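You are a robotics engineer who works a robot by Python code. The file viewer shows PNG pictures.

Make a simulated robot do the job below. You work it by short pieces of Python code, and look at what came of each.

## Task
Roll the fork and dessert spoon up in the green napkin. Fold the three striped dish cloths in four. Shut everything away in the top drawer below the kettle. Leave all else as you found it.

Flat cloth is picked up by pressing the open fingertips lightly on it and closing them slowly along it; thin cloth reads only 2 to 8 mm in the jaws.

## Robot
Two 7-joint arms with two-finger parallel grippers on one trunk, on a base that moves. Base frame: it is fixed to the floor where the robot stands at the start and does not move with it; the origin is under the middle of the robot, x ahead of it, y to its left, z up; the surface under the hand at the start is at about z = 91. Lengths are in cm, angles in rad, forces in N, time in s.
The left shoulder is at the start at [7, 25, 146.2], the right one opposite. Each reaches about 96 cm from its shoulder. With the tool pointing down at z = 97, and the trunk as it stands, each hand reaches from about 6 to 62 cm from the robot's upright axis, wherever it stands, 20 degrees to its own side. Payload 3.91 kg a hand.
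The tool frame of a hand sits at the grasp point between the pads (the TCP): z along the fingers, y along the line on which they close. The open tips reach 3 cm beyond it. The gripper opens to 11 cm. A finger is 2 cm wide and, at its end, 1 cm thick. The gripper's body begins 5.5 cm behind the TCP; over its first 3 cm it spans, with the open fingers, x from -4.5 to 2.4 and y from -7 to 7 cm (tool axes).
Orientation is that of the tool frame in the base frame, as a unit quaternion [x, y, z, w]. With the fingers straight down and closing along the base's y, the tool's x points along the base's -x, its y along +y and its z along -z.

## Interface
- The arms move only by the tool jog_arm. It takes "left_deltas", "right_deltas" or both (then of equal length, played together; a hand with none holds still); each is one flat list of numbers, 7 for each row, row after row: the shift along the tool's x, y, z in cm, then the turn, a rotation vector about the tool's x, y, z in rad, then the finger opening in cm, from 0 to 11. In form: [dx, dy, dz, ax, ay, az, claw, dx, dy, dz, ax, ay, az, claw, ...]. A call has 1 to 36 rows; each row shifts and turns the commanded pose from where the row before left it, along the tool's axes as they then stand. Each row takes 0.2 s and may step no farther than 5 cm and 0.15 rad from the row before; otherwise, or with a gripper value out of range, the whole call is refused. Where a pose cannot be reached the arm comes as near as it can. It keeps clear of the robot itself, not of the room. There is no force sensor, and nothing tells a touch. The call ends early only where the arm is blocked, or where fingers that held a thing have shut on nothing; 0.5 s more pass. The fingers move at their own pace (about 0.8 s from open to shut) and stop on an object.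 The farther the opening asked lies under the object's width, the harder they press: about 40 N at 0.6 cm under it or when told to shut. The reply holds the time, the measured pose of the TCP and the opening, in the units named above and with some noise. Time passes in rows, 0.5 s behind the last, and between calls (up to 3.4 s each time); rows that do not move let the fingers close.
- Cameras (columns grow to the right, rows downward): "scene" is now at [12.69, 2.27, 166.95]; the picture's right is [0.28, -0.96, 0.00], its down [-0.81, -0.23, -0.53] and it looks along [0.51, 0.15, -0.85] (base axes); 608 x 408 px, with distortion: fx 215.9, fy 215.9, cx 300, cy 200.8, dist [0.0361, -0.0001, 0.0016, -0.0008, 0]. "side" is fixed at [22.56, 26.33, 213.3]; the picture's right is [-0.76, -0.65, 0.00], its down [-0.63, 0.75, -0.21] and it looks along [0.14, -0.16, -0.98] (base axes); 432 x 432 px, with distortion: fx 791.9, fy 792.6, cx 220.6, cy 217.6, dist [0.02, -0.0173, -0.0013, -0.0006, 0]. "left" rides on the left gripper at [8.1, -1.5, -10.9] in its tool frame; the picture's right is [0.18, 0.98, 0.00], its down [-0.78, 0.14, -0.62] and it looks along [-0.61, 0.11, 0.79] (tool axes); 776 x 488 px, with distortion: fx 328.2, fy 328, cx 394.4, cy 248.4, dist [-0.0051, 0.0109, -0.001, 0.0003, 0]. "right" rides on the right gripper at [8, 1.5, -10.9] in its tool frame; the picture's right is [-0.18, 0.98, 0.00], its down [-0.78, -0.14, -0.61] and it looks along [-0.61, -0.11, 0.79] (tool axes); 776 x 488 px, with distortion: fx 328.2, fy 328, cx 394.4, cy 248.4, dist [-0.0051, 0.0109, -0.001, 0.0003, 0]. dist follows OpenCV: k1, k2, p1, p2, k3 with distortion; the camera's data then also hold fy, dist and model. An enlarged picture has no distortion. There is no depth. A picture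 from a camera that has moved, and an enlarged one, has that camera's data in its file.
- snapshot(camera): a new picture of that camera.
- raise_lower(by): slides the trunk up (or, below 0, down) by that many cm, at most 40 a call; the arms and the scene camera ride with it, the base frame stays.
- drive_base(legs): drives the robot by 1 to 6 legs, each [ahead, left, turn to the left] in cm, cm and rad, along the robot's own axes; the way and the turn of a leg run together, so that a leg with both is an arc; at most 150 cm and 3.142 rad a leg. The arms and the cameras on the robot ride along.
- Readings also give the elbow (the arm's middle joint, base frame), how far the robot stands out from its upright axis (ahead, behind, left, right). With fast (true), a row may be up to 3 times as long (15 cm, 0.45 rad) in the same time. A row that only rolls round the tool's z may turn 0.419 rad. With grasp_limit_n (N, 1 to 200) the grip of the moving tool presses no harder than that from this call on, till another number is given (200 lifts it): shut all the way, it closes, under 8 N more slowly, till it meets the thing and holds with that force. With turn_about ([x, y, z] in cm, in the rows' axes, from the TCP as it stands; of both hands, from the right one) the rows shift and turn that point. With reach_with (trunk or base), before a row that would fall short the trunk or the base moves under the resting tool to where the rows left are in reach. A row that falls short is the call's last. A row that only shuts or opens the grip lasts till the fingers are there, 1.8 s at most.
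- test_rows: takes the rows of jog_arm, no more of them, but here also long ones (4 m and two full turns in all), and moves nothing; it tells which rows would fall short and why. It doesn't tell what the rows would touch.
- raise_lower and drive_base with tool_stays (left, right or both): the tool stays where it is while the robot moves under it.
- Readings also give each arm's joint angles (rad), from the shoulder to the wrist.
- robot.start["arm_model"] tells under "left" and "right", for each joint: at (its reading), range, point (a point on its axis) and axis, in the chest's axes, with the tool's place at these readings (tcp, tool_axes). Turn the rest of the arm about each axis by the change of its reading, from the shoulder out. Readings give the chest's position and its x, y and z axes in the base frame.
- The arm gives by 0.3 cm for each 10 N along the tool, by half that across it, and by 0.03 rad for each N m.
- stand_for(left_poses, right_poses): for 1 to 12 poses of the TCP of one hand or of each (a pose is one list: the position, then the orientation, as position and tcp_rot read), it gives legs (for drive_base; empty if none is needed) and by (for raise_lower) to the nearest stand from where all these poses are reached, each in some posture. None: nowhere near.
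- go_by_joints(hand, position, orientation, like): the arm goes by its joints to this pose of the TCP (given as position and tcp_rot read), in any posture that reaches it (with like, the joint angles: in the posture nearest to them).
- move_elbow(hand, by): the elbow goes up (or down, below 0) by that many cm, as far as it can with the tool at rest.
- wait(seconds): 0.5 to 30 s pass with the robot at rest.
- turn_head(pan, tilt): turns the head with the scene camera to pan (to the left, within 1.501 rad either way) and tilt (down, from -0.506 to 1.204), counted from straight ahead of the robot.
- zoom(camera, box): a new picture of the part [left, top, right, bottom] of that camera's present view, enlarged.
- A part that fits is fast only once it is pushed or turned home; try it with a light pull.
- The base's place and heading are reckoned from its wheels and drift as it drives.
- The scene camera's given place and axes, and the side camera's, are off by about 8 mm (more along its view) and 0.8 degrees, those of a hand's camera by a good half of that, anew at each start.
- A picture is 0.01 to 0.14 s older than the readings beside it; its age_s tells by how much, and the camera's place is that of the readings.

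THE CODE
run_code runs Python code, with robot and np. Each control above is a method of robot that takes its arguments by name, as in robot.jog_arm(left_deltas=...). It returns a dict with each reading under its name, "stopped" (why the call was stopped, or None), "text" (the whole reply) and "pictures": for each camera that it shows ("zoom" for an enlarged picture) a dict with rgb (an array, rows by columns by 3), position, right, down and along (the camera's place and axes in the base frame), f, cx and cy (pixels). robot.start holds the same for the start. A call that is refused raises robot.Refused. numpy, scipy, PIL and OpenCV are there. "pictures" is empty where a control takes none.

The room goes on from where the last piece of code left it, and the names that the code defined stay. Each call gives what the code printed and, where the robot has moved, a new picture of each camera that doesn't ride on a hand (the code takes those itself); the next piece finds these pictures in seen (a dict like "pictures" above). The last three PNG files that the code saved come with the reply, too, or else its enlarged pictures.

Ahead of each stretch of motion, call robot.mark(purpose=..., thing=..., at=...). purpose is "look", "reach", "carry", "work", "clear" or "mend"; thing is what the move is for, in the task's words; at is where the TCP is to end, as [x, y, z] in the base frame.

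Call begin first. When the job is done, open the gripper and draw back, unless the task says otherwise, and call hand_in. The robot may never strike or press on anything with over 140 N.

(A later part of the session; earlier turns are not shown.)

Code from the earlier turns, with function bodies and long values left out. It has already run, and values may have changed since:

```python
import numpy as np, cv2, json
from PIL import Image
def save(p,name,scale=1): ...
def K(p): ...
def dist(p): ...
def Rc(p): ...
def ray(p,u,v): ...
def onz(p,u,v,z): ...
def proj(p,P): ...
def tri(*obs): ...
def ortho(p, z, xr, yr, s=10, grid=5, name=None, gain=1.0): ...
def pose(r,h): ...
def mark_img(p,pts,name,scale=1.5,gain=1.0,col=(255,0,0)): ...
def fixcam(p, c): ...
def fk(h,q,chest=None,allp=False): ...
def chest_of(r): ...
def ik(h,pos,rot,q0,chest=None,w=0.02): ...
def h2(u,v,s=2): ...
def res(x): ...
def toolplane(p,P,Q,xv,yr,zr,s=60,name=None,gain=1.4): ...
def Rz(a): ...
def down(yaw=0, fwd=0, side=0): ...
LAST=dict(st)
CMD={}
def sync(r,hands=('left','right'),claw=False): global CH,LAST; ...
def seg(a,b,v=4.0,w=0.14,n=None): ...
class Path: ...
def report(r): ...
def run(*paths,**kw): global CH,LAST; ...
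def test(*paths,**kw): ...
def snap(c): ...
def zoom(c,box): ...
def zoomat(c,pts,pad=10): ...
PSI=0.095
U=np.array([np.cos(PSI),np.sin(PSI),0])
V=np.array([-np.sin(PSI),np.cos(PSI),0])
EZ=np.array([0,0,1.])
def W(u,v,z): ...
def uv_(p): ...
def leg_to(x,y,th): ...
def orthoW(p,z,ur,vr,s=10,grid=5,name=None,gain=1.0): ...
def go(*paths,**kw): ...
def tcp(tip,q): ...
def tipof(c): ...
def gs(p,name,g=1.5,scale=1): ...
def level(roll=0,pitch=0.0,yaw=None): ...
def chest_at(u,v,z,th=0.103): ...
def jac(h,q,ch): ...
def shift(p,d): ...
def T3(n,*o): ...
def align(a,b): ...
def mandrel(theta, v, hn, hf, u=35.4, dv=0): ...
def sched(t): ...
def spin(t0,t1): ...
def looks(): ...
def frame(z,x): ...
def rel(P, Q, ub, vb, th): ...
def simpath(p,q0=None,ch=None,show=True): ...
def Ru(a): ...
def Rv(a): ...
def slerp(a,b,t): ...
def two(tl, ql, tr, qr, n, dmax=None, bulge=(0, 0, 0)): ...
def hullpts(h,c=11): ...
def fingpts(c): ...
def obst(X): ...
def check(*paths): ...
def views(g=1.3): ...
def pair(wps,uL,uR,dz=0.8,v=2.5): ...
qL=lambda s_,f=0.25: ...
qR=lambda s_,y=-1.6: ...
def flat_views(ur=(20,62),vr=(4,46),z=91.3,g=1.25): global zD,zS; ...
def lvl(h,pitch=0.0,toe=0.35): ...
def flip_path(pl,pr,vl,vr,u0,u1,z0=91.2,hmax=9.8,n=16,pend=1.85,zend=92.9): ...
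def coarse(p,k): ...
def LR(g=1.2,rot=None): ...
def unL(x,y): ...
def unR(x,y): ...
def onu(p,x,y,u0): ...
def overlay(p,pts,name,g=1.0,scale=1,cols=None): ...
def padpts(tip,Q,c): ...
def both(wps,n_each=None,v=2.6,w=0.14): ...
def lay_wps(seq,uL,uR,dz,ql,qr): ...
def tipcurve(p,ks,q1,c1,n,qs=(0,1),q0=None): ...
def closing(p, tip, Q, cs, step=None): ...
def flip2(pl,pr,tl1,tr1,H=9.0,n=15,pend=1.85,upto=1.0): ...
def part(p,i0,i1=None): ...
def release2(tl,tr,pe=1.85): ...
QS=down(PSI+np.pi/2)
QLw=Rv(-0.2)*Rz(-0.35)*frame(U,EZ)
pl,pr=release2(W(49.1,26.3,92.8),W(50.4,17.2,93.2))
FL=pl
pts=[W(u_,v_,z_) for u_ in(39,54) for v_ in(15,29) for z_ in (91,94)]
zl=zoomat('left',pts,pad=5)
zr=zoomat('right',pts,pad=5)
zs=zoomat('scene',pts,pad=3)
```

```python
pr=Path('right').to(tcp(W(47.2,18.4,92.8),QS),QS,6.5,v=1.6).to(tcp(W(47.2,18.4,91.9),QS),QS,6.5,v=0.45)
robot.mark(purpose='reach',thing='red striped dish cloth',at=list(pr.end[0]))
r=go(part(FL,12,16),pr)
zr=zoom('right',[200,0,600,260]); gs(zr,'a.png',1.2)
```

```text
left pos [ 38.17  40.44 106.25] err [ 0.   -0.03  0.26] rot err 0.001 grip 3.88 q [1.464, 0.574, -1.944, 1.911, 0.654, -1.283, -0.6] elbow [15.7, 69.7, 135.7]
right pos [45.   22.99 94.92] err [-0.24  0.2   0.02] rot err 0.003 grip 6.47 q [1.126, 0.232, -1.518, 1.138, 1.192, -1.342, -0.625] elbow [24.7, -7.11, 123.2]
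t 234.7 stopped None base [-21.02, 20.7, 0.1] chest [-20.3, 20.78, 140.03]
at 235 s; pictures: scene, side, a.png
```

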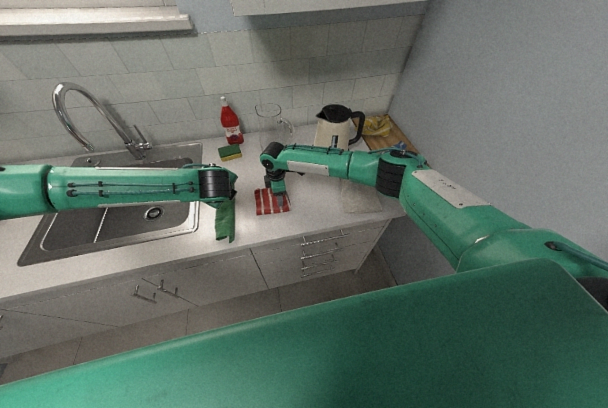

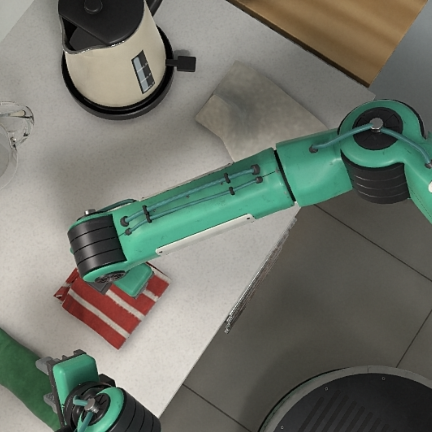

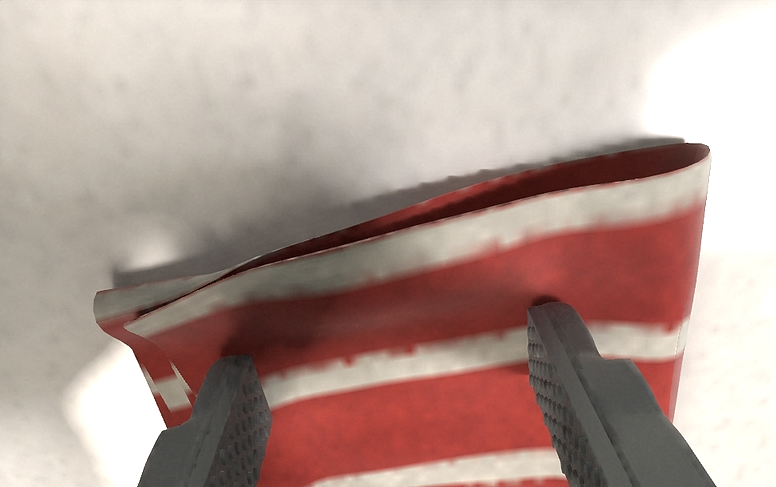

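```python
pr=Path('right').to(tcp(W(47.2,18.4,91.45),QS),QS,6.5,n=2)
r=go(part(FL,16,18),pr)
zr=zoom('right',[200,0,600,260]); gs(zr,'a.png',1.2)
```

```text
left pos [ 34.68  41.09 106.95] err [0.   0.04 0.24] rot err 0.005 grip 3.88 q [1.473, 0.595, -2.072, 2.066, 0.332, -1.393, -0.543] elbow [15.1, 70.49, 135.8]
right pos [45.08 23.03 94.78] err [-0.16  0.24  0.33] rot err 0.008 grip 6.46 q [1.124, 0.229, -1.52, 1.131, 1.185, -1.333, -0.627] elbow [24.7, -7.01, 123.1]
t 236.2 stopped None base [-21.02, 20.7, 0.1] chest [-20.45, 20.81, 140.02]
at 236 s; pictures: scene, side, a.png
```

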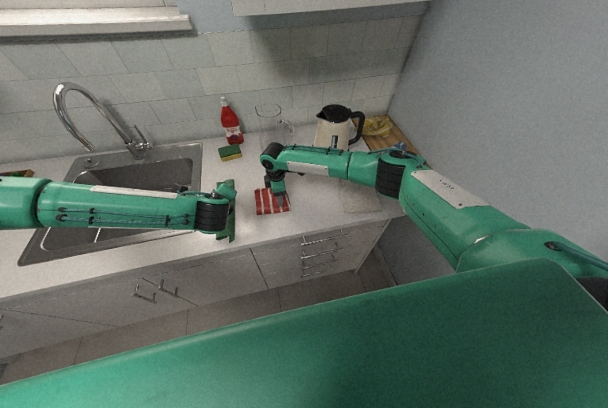

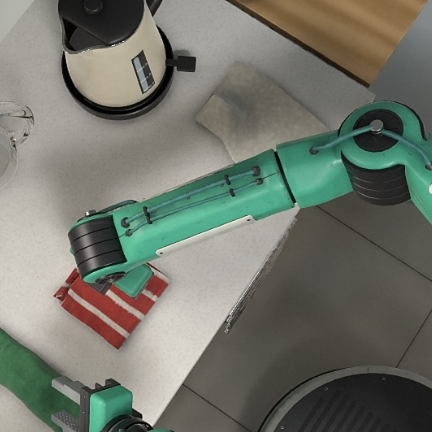

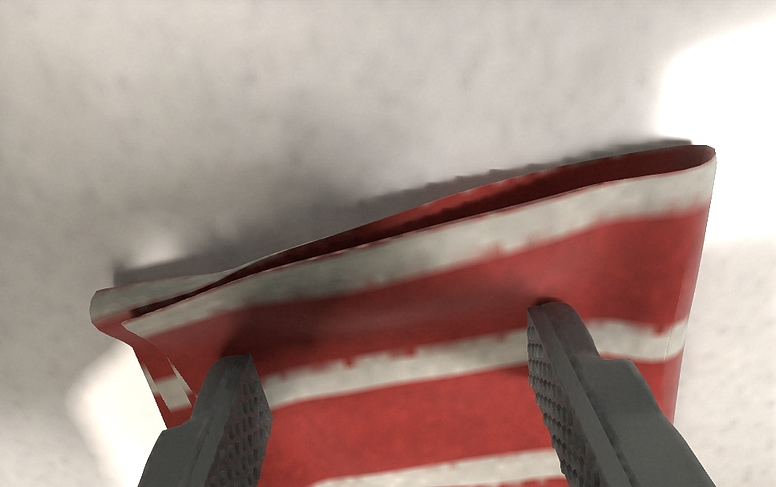

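```python
s0=W(47.2,18.4,91.58); s1=W(47.2-12.4,18.4-17,91.58)
robot.mark(purpose='carry',thing='red striped dish cloth',at=list(tcp(s1,QS)))
pr=Path('right').to(tcp(s0+(s1-s0)*0.04,QS),QS,6.5,n=1).to(tcp(s0+(s1-s0)*0.33,QS),QS,6.5,v=1.2)
r=go(part(FL,18),pr)
zr=zoom('right',[200,0,600,260]); gs(zr,'a.png',1.2); flat_views(ur=(22,58),vr=(-10,32))
```

```text
left pos [ 20.47  41.22 107.6 ] err [0.04 0.07 0.16] rot err 0.007 grip 3.88 q [0.962, 0.86, -2.161, 2.14, -1.319, -1.471, -1.093] elbow [2.3, 77.51, 123.7]
right pos [41.49 17.13 94.81] err [-0.21  0.31  0.23] rot err 0.002 grip 6.48 q [1.112, 0.407, -1.553, 1.368, 1.176, -1.328, -0.559] elbow [23.39, -14.01, 123.59]
t 238.6 stopped None base [-21.02, 20.7, 0.1] chest [-20.49, 20.78, 140.21]
at 239 s; pictures: scene, side, a.png, o1.png, o2.png
```

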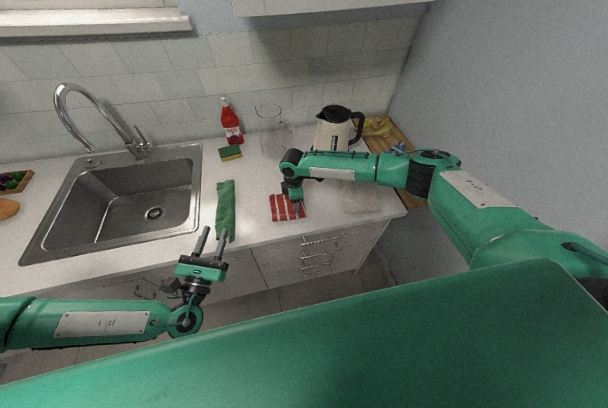

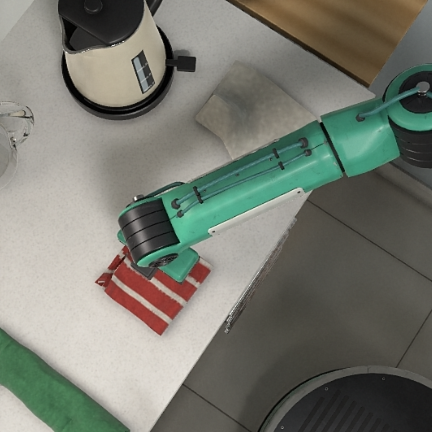

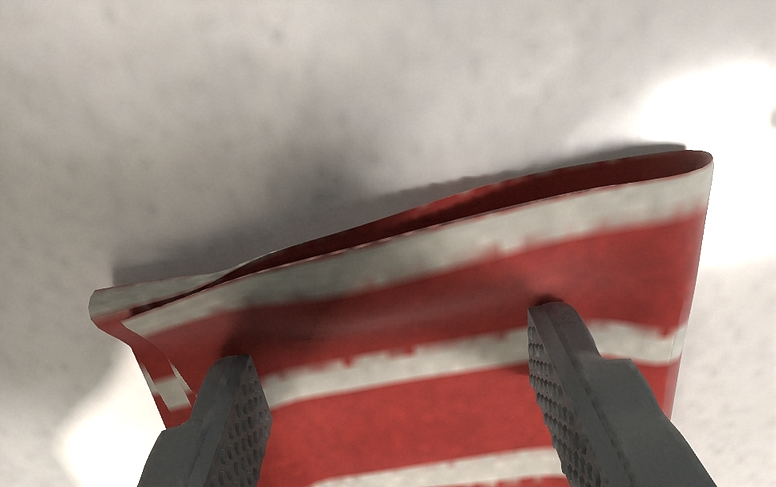

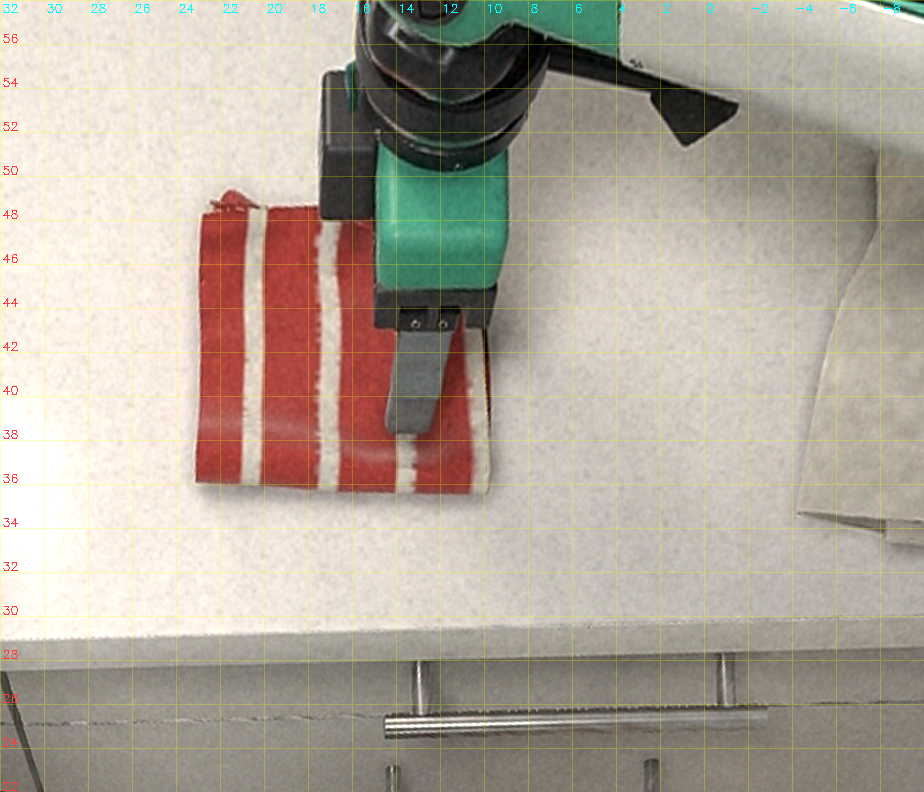

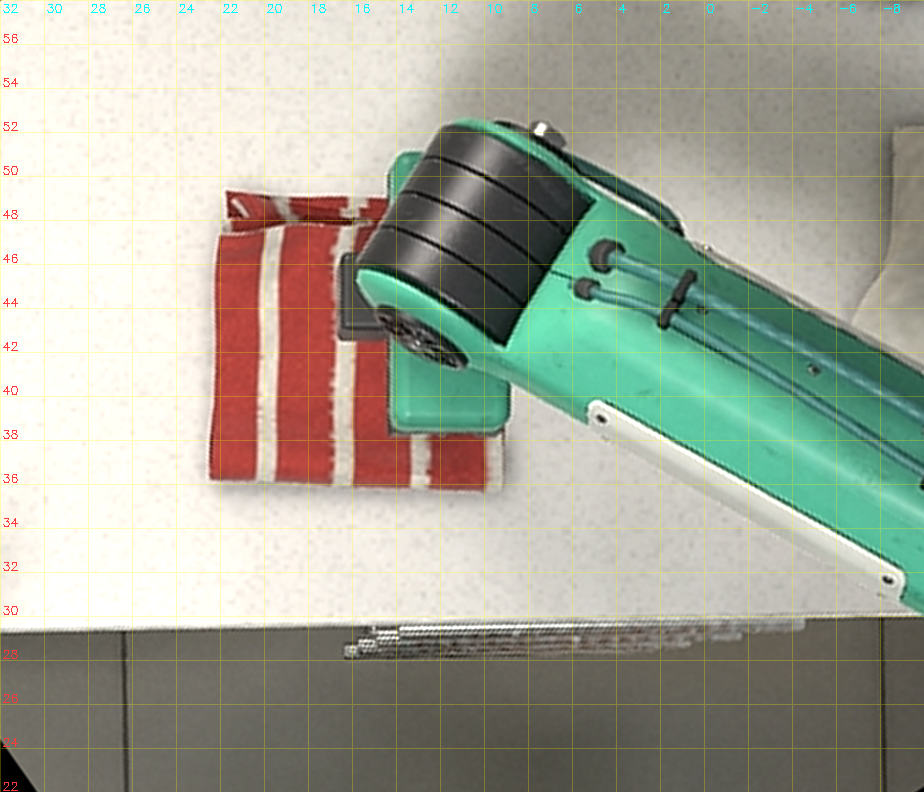

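```python
s1=W(47.2-12.25,18.4-17,91.62)
pr=Path('right').to(tcp(s1+(s0-s1)*0.04,QS),QS,6.5,v=1.8).to(tcp(s1,QS),QS,6.5,n=1)
simpath(pr)
r=go(pr)
flat_views(ur=(22,58),vr=(-10,32))
zb=zoomat('scene',[W(u_,v_,91) for u_ in(48,72) for v_ in(-52,-27)],pad=0); gs(zb,'a.png',1.5,1.8)
```

```text
[ 1.1   0.44 -1.55  1.39  1.18 -1.32 -0.57] e0.0 elbow [ 21. -18. 124.] wrist [ 42.  11. 114.]
[ 1.1   0.48 -1.56  1.44  1.17 -1.32 -0.56] e0.0 elbow [ 21. -19. 124.] wrist [ 41.  10. 114.]
[ 1.09  0.52 -1.56  1.48  1.17 -1.31 -0.55] e0.0 elbow [ 20. -21. 124.] wrist [ 40.   9. 114.]
[ 1.09  0.56 -1.56  1.53  1.16 -1.31 -0.55] e0.0 elbow [ 19. -22. 124.] wrist [ 39.   7. 114.]
[ 1.08  0.6  -1.57  1.57  1.16 -1.3  -0.54] e0.0 elbow [ 18. -23. 124.] wrist [ 38.   6. 114.]
[ 1.07  0.64 -1.57  1.61  1.15 -1.3  -0.54] e0.0 elbow [ 18. -25. 124.] wrist [ 37.   5. 114.]
[ 1.07  0.68 -1.57  1.65  1.14 -1.29 -0.54] e0.0 elbow [ 17. -26. 125.] wrist [ 36.   3. 114.]
[ 1.06  0.72 -1.58  1.68  1.14 -1.28 -0.54] e0.0 elbow [ 16. -27. 125.] wrist [ 35.   2. 114.]
[ 1.06  0.74 -1.58  1.7   1.14 -1.28 -0.54] e0.0 elbow [ 15. -28. 125.] wrist [ 35.   1. 114.]
[ 1.06  0.74 -1.58  1.7   1.14 -1.28 -0.54] e0.0 elbow [ 15. -28. 125.] wrist [ 35.   1. 114.]
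left pos [ 20.48  41.2  107.64] err [0.05 0.05 0.2 ] rot err 0.009 grip 3.88 q [0.963, 0.859, -2.161, 2.14, -1.318, -1.471, -1.091] elbow [2.39, 77.49, 123.71]
right pos [34.46  4.96 94.75] err [-0.2   0.25  0.13] rot err 0.002 grip 6.48 q [1.044, 0.747, -1.559, 1.723, 1.121, -1.295, -0.529] elbow [17.5, -26.41, 124.79]
t 240.8 stopped None base [-21.02, 20.7, 0.1] chest [-20.52, 20.75, 140.19]
at 241 s; pictures: scene, side, o1.png, o2.png, a.png
```

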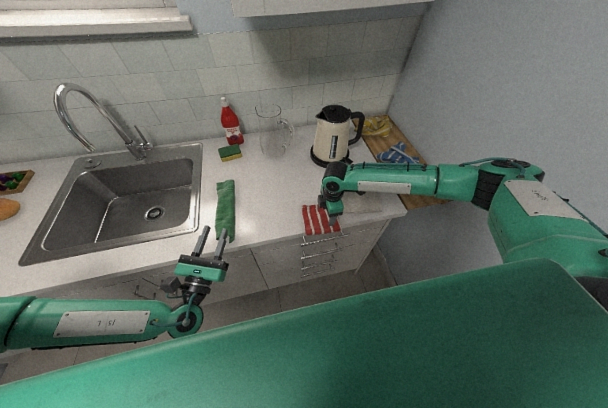

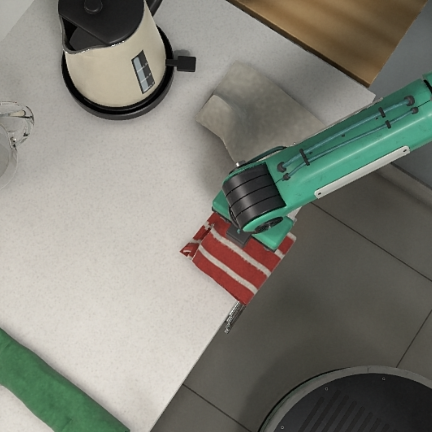

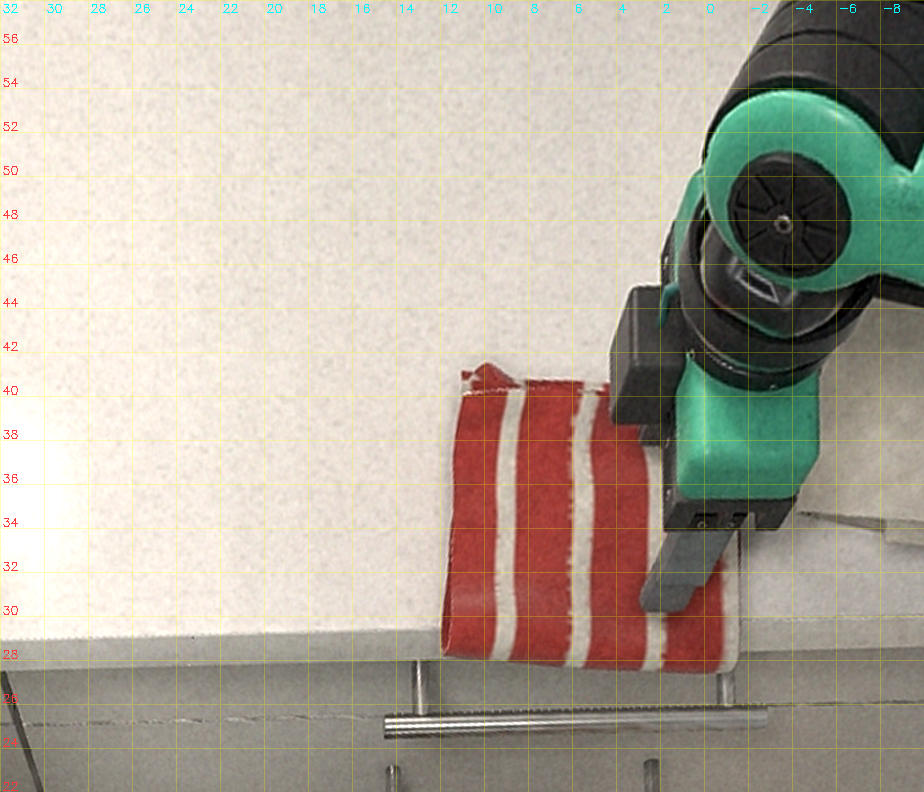

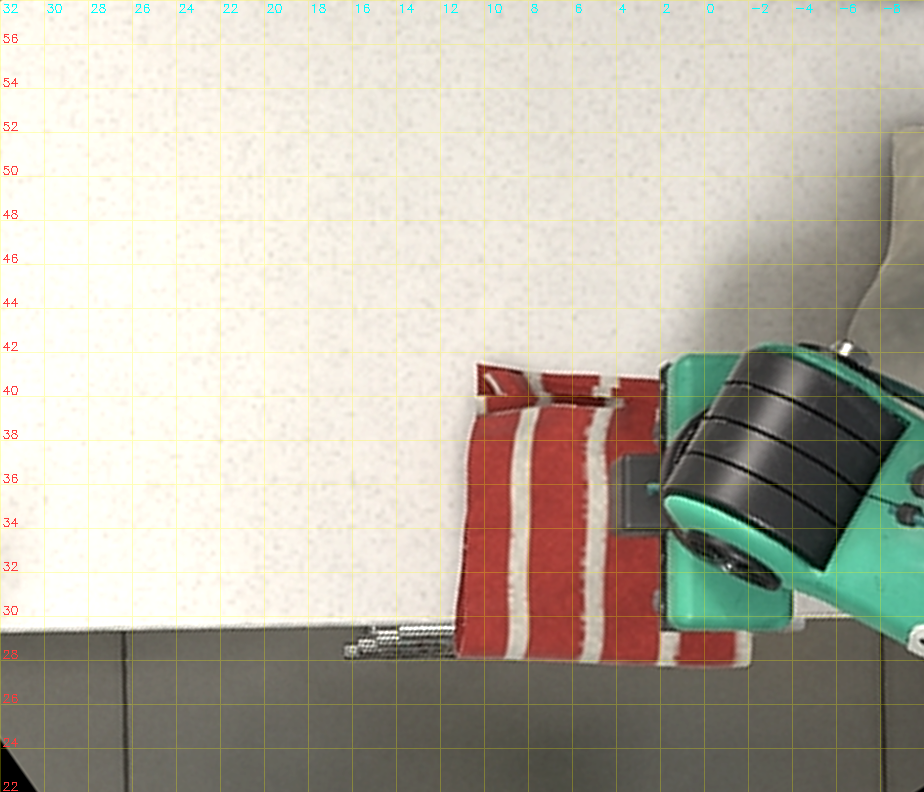

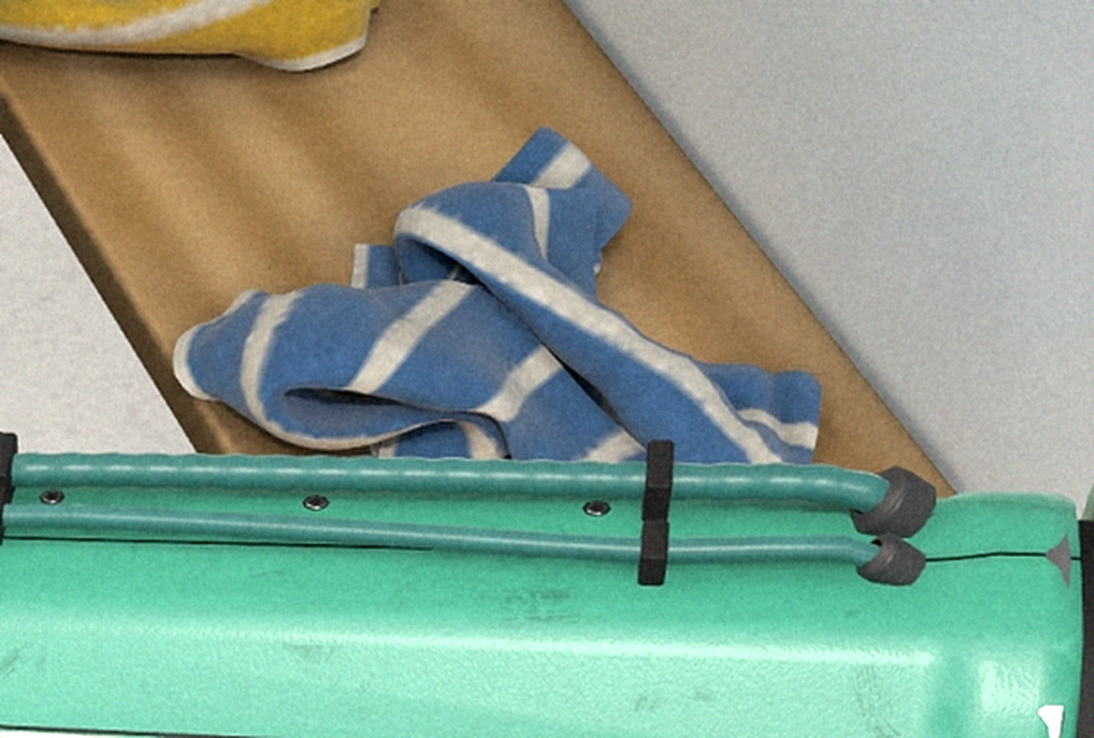

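```python
zbS=zb
zl=zoomat('left',[W(u_,v_,z_) for u_ in(50,70) for v_ in(-50,-29) for z_ in(91,96)],pad=5); gs(zl,'a.png',1.2,1.5)
for nm,(x,y) in dict(A=(357,245),B=(545,128),C=(820,375),D=(378,452),E=(630,205),F=(178,350)).items(): print(nm,uv_(onz(zb,*h2(x,y,1.8),91.3)).round(1))
print(fk('right',np.array(LAST['right_joint angles']),None,True)[2][1], LAST['chest position'])
print([ (j['range']) for j in robot.start['arm_model']['right']['joints']] if 'joints' in robot.start['arm_model']['right'] else robot.start['arm_model']['right'])
```

```text
A [ 65.4 -36.4  91.3]
B [ 69.5 -44.9  91.3]
C [ 57.  -47.8  91.3]
D [ 56.5 -33.   91.3]
E [ 65.4 -45.8  91.3]
F [ 61.9 -28.8  91.3]
[-11.47431293  -3.64804698 140.19863486] [-20.52, 20.75, 140.19]
{'at': [0.56112, 0.4201, -0.9437, 2.11185, 0.76341, -2.00905, 1.19974], 'range': [[-1.15192, 2.96706], [-0.40143, 2.56563], [-2.56563, 2.56563], [0.03491, 2.51327], [-2.86234, 2.86234], [-2.00713, 2.00713], [-3.00197, 3.00197]], 'point': [[6.56, -17.62, 0.03], [6.56, -25.18, 0.02], [12.41, -30.06, -9.24], [27.43, -39.97, -30.79], [32.8, -29.92, -27.01], [40.98, -8.71, -16.24], [41.06, -8.71, -21.73]], 'axis': [[0.0, -1.0, -0.0012], [-0.8451, 0.0006, -0.5347], [0.4882, -0.4069, -0.7721], [0.5563, -0.5365, 0.6345], [0.325, 0.8433, 0.4281], [0.9307, -0.3655, 0.0135], [0.0141, -0.001, -0.9999]], 'slides': [False, False, False, False, False, False, False], 'tcp': [41.25, -8.73, -35.23], 'tool_axes': [[-0.9999, 0.0031, -0.0141], [0.0031, 1.0, -0.001], [0.0141, -0.001, -0.9999]]}
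at 241 s; pictures: a.png
```

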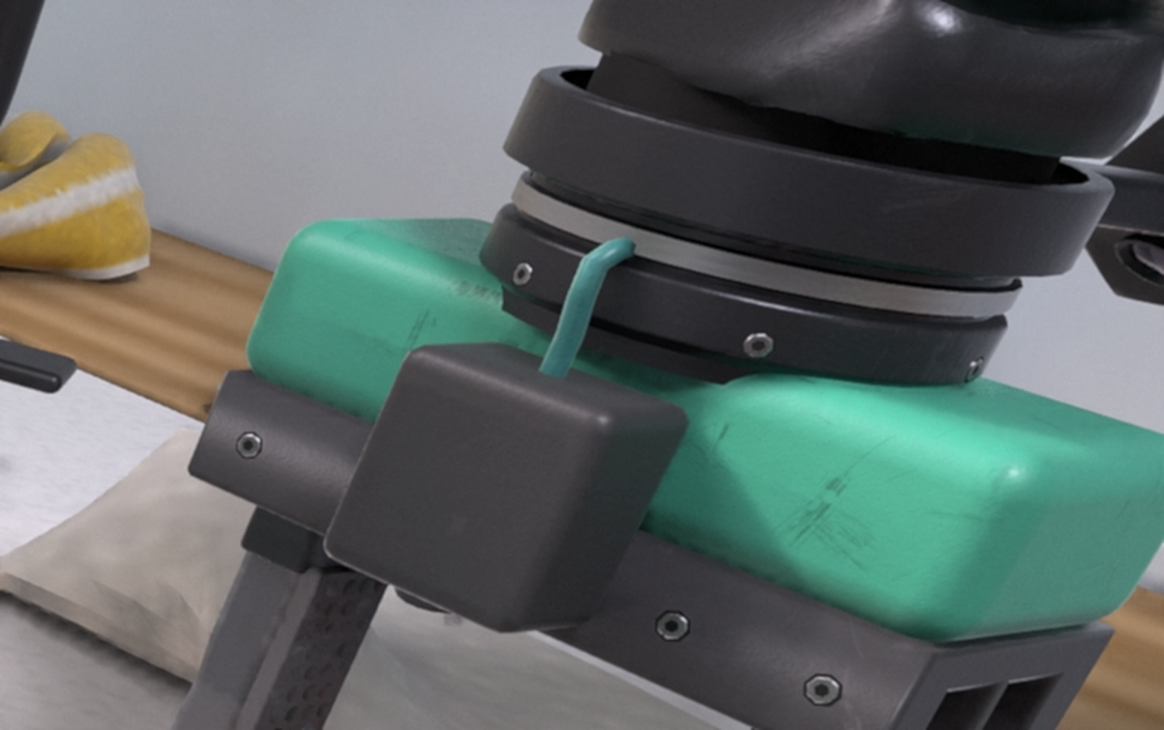

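```python
def dirn(du,dv): # unit vector pointing down, leaning by tangents du,dv
    d=du*U+dv*V-EZ; return d/np.linalg.norm(d)
QH=frame(dirn(0.35,-0.3),-V)
pr=Path('right').to(tcp(s1+W(0,0,1.0),QS),QS,6.5,n=1)
tipcurve(pr,[tipof(pr.end),s1+W(1,-1,5.5),W(42,-12,104),W(50,-28,106),W(55,-36,104)],QH,4.5,14,qs=(0.1,1))
test(pr); simpath(pr); check(pr)
```

```text
every row is in reach
[ 1.06  0.75 -1.55  1.72  1.14 -1.31 -0.54] e0.0 elbow [ 15. -28. 125.] wrist [ 35.   1. 115.]
[ 1.17  0.84 -1.5   1.77  1.2  -1.4  -0.6 ] e0.0 elbow [ 14. -31. 129.] wrist [ 37.  -2. 122.]
[ 1.23  0.95 -1.48  1.7   1.19 -1.4  -0.76] e0.0 elbow [ 12. -34. 132.] wrist [ 39. -10. 126.]
[ 1.26  1.01 -1.48  1.56  1.15 -1.33 -0.93] e0.0 elbow [ 10. -35. 133.] wrist [ 42. -18. 127.]
[ 1.27  1.01 -1.47  1.33  1.12 -1.21 -1.11] e0.0 elbow [ 10. -35. 134.] wrist [ 45. -25. 126.]
[ 1.25  0.95 -1.47  1.1   1.11 -1.08 -1.23] e0.0 elbow [ 12. -34. 133.] wrist [ 48. -30. 124.]
right {'kettle': 5.0, 'bag': 7.7}
at 241 s; pictures: scene, side
```

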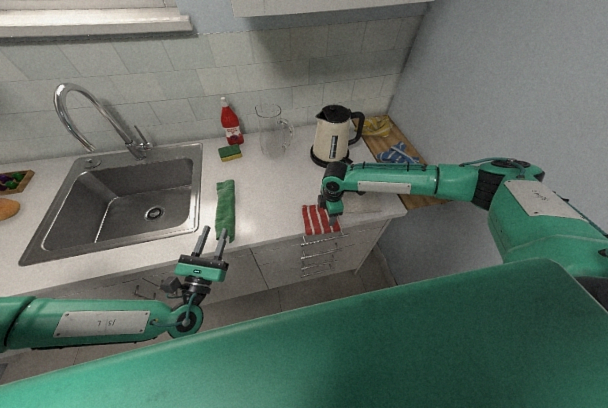

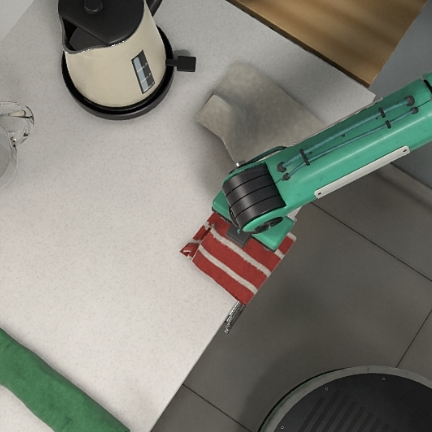

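```python
robot.mark(purpose='reach',thing='blue striped dish cloth',at=list(pr.end[0]))
r=go(pr)
pR=snap('right'); gs(pR,'R.png',1.2,1.3)
zr=zoomat('right',[W(u_,v_,z_) for u_ in(50,70) for v_ in(-49,-29) for z_ in(91,94)],pad=0); gs(zr,'a.png',1.2,1.5)
zb=zoomat('scene',[W(u_,v_,91) for u_ in(48,72) for v_ in(-52,-27)],pad=0); gs(zb,'b.png',1.5,1.8)
```

```text
left pos [ 20.51  41.1  107.64] err [ 0.08 -0.05  0.2 ] rot err 0.007 grip 3.88 q [0.963, 0.86, -2.161, 2.142, -1.318, -1.471, -1.093] elbow [2.28, 77.52, 123.7]
right pos [ 57.04 -29.75 106.72] err [-0.1   0.15 -0.  ] rot err 0.005 grip 4.62 q [1.248, 0.965, -1.464, 1.133, 1.096, -1.091, -1.222] elbow [14.81, -32.82, 132.6]
t 244.8 stopped None base [-21.02, 20.7, 0.1] chest [-20.42, 20.62, 140.18]
at 245 s; pictures: scene, side, R.png, a.png, b.png
```

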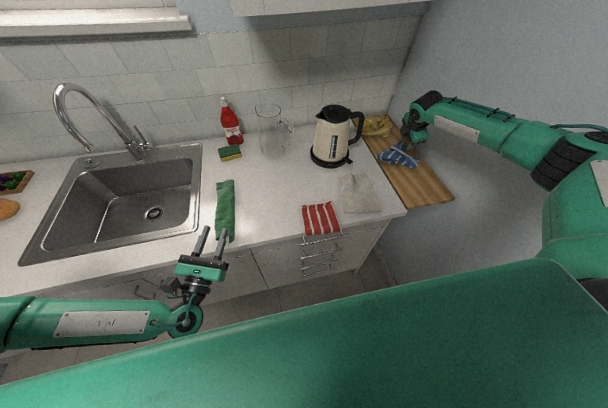

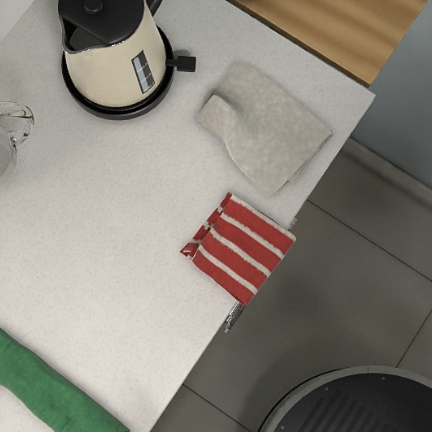

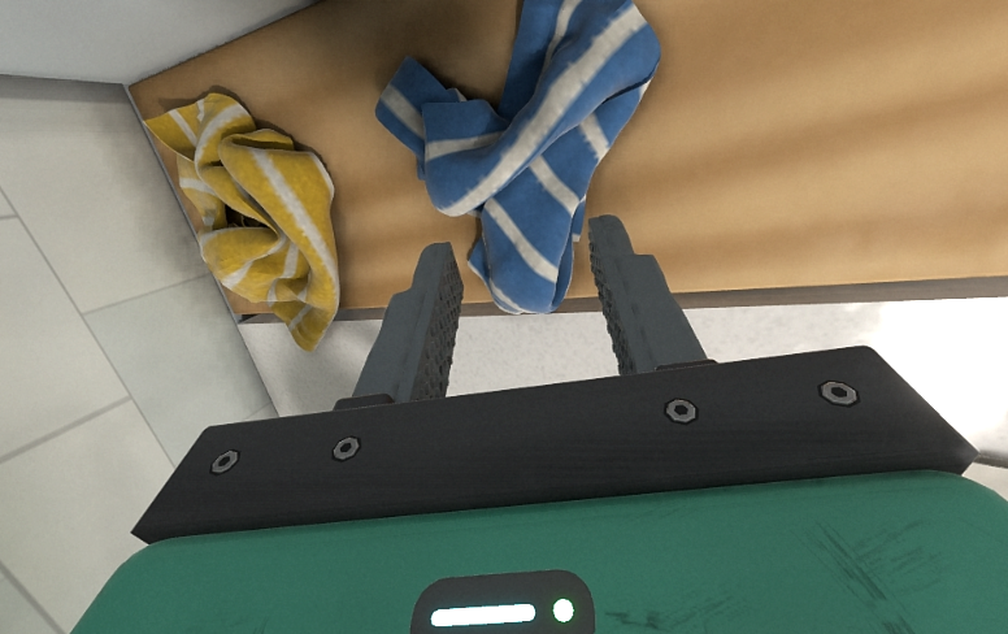

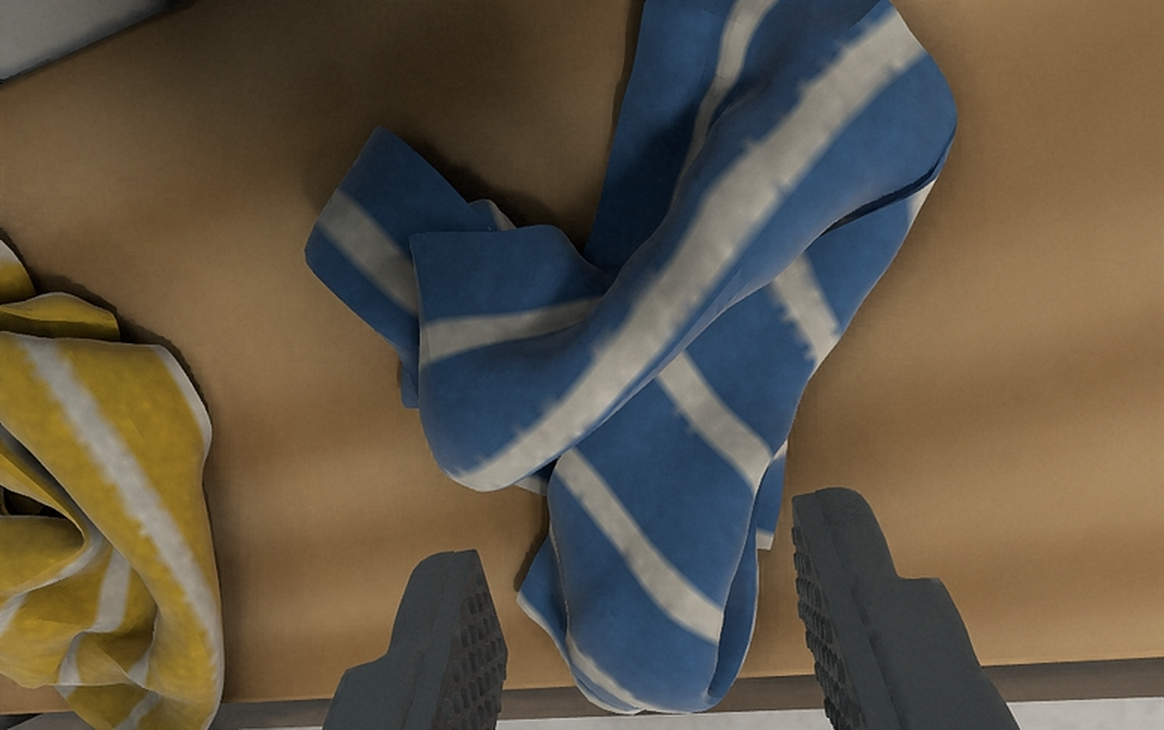

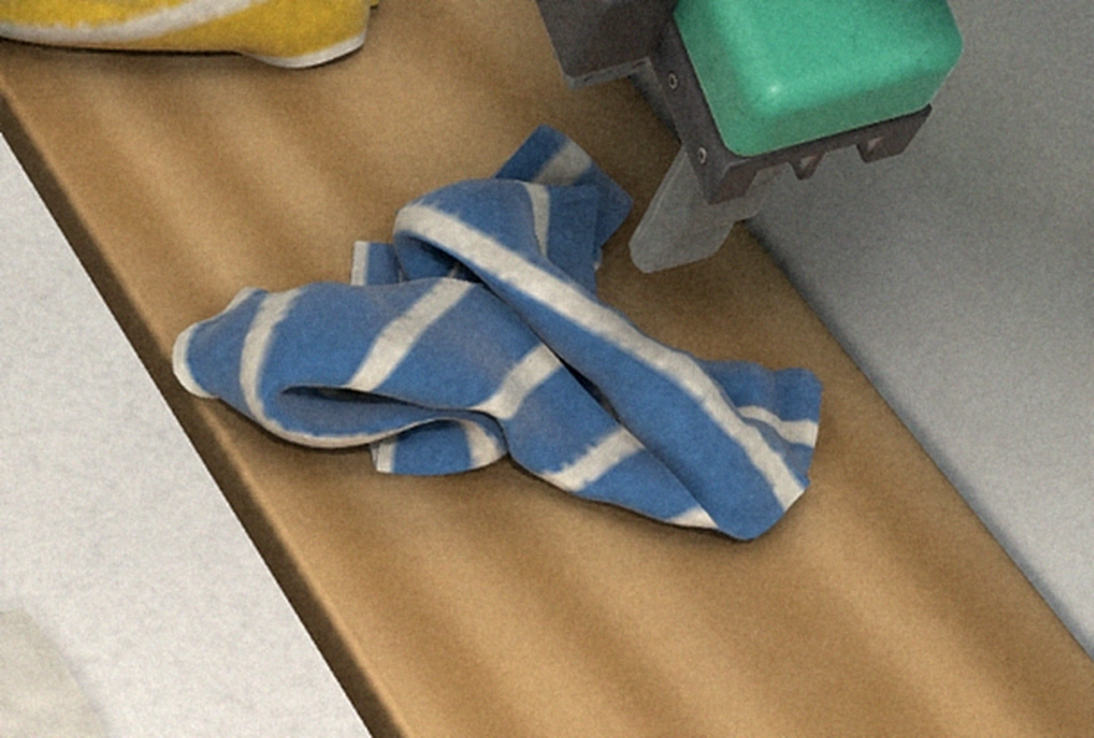

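```python
pG=[W(u_,v_,z_) for u_ in(59,70) for v_ in(-48,-38) for z_ in(91,95)]
G=T3('G',(zr,*h2(411,236,1.5)),(zb,*h2(597,186,1.8)))
T3('stripe at far edge',(zr,*h2(421,340,1.5)),(zb,*h2(536,186,1.8)))
T3('B',(zr,*h2(305,255,1.5)),(zb,*h2(543,125,1.8)))
T3('E',(zr,*h2(380,127,1.5)),(zb,*h2(632,203,1.8)))
T3('D',(zr,*h2(771,549,1.5)),(zb,*h2(378,471,1.8)))
T3('F2',(zr,*h2(517,598,1.5)),(zb,*h2(247,289,1.8)))
T3('top',(zr,*h2(480,488,1.5)),(zb,*h2(398,220,1.8)))
z1=zoomat('right',pG,pad=0); gs(z1,'a.png',1.8,1.4)
z2=zoomat('scene',pG,pad=0); gs(z2,'b.png',1.8,1.6)
z3=zoomat('left',pG,pad=12); gs(z3,'c.png',1.3,1.4)
```

```text
G [ 63.8 -42.7  94. ] [0.12, 0.12]
stripe at far edge [ 63.7 -40.3  94.5] [0.22, 0.22]
B [ 67.5 -42.9  93.4] [0.16, 0.16]
E [ 65.5 -45.7  91.4] [0.2, 0.2]
D [ 56.5 -33.2  90.5] [0.08, 0.08]
F2 [ 64.7 -32.4  90.8] [0.19, 0.19]
top [ 63.8 -36.2  93.6] [0.02, 0.02]
at 245 s; pictures: a.png, b.png, c.png
```

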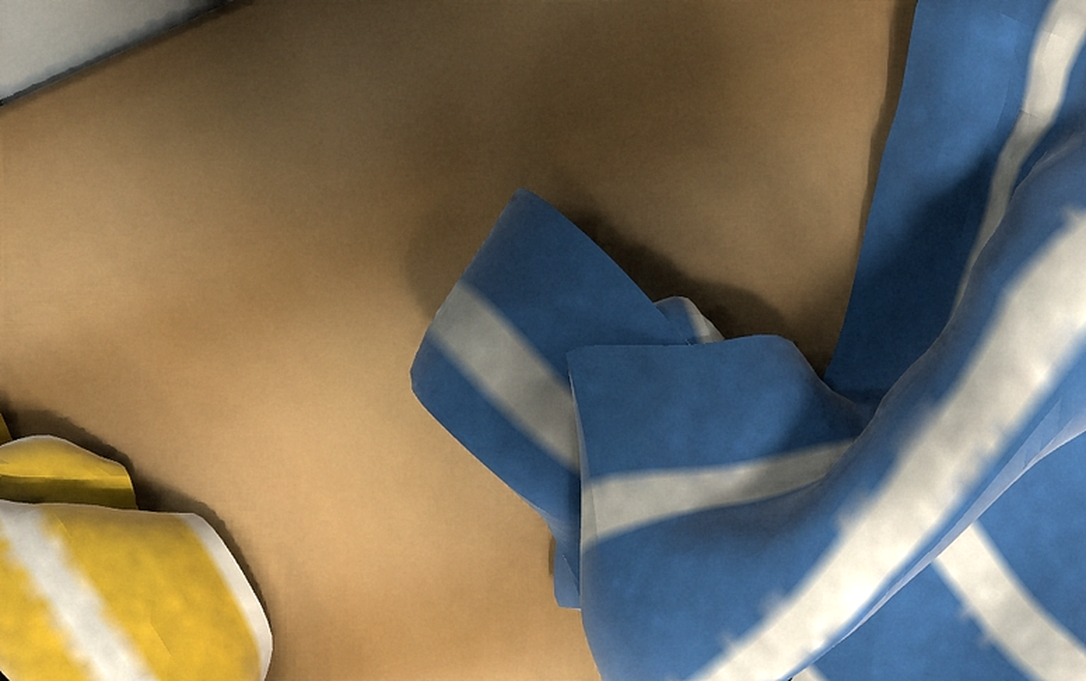

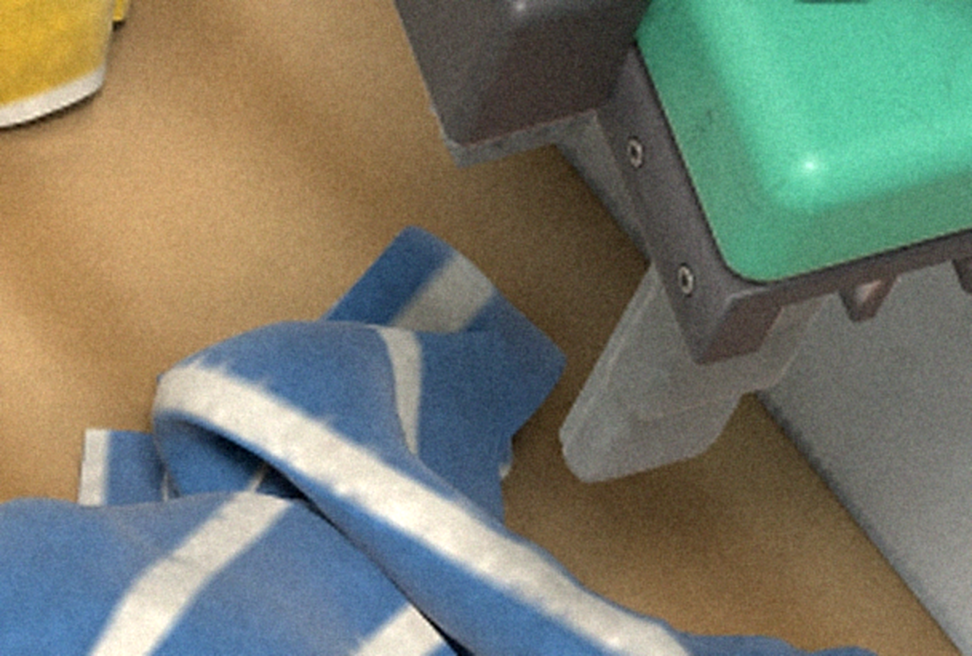

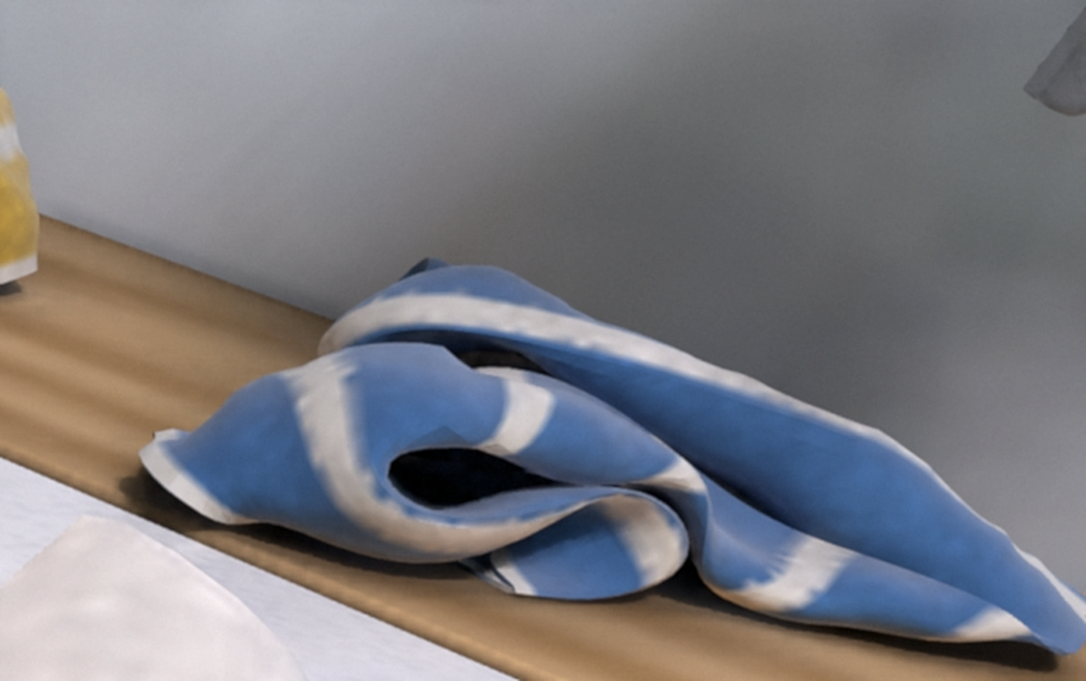

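```python
QG=down(PSI-0.78,fwd=0.3,side=0.2)
print((CMD['right'][1].inv()*QG).magnitude())
pr=Path('right'); tipcurve(pr,[tipof(pr.end),W(53.3,-39,102.5),W(51.7,-41.8,100.0)],QG,4.5,17)
test(pr); out=simpath(pr); check(pr)
p2=Path('right'); p2.L=[(P+W(11.5,0,0),Q,c) for P,Q,c in pr.L[-1:]]+[(tcp(W(63,-42,93),QG),QG,4.5)]; check(p2)
p3=Path('right',pr.L[-1]); p3.to(tcp(W(51.5,-42,93),QG),QG,4.5); simpath(p3,q0=out[-1][0])
```

```text
2.37496608990596
every row is in reach
[ 1.24  0.95 -1.45  1.09  1.11 -1.1  -1.11] e0.0 elbow [ 12. -34. 132.] wrist [ 48. -31. 124.]
[ 1.21  0.95 -1.39  1.05  1.15 -1.12 -0.77] e0.0 elbow [ 12. -34. 132.] wrist [ 48. -32. 124.]
[ 1.18  0.96 -1.34  1.01  1.2  -1.12 -0.44] e0.0 elbow [ 11. -34. 131.] wrist [ 48. -34. 124.]
[ 1.14  0.97 -1.29  0.98  1.25 -1.1  -0.09] e0.0 elbow [ 11. -34. 130.] wrist [ 47. -36. 123.]
[ 1.1   0.99 -1.24  0.97  1.29 -1.07  0.26] e0.0 elbow [ 10. -35. 130.] wrist [ 46. -38. 122.]
[ 1.05  1.01 -1.19  0.96  1.32 -1.02  0.63] e0.0 elbow [  9. -35. 129.] wrist [ 45. -40. 121.]
[ 1.03  1.01 -1.18  0.97  1.33 -1.    0.76] e0.0 elbow [  8. -36. 129.] wrist [ 44. -40. 121.]
right {'wall': 3.2, 'kettle': 6.5}
right {'wall': 3.0, 'kettle': 7.3, 'counter': 7.9}
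[ 0.99  0.97 -1.18  0.9   1.34 -0.94  0.72] e0.0 elbow [  9. -35. 128.] wrist [ 44. -40. 117.]
[ 0.95  0.93 -1.18  0.82  1.36 -0.88  0.68] e0.0 elbow [ 10. -33. 126.] wrist [ 44. -40. 114.]
[ 0.95  0.93 -1.18  0.82  1.36 -0.88  0.68] e0.0 elbow [ 10. -33. 126.] wrist [ 44. -40. 114.]
at 245 s; pictures: scene, side
```

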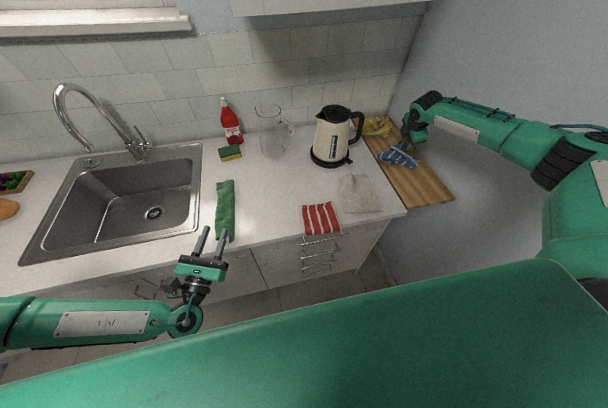

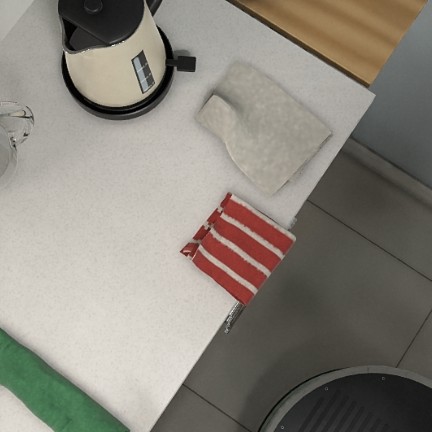

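```python
for x,y in[(765,205),(900,395),(1090,655)]: print('scene',uv_(onz(zb,*h2(x,y,1.8),90.4)).round(1))
for x,y in[(130,84),(300,8)]: print('right',uv_(onz(pR,*h2(x,y,1.3),90.4)).round(1))
print('board left edge',uv_(onz(zb,*h2(280,580,1.8),90.4)).round(1),uv_(onz(pR,*h2(800,288,1.3),90.4)).round(1))
pY=[W(u_,v_,z_) for u_ in(72,96) for v_ in(-50,-27) for z_ in(91,96)]
zY1=zoomat('right',pY,pad=0); gs(zY1,'a.png',1.6,1.4)
zY2=zoomat('scene',pY,pad=0); gs(zY2,'b.png',1.8,1.6)
```

```text
scene [ 65.3 -50.9  90.4]
scene [ 56.4 -50.6  90.4]
scene [ 45.4 -50.4  90.4]
right [ 94.6 -50.   90.4]
right [ 73.8 -50.4  90.4]
board left edge [ 52.9 -28.5  90.4] [ 44.2 -29.4  90.4]
at 245 s; pictures: a.png, b.png
```

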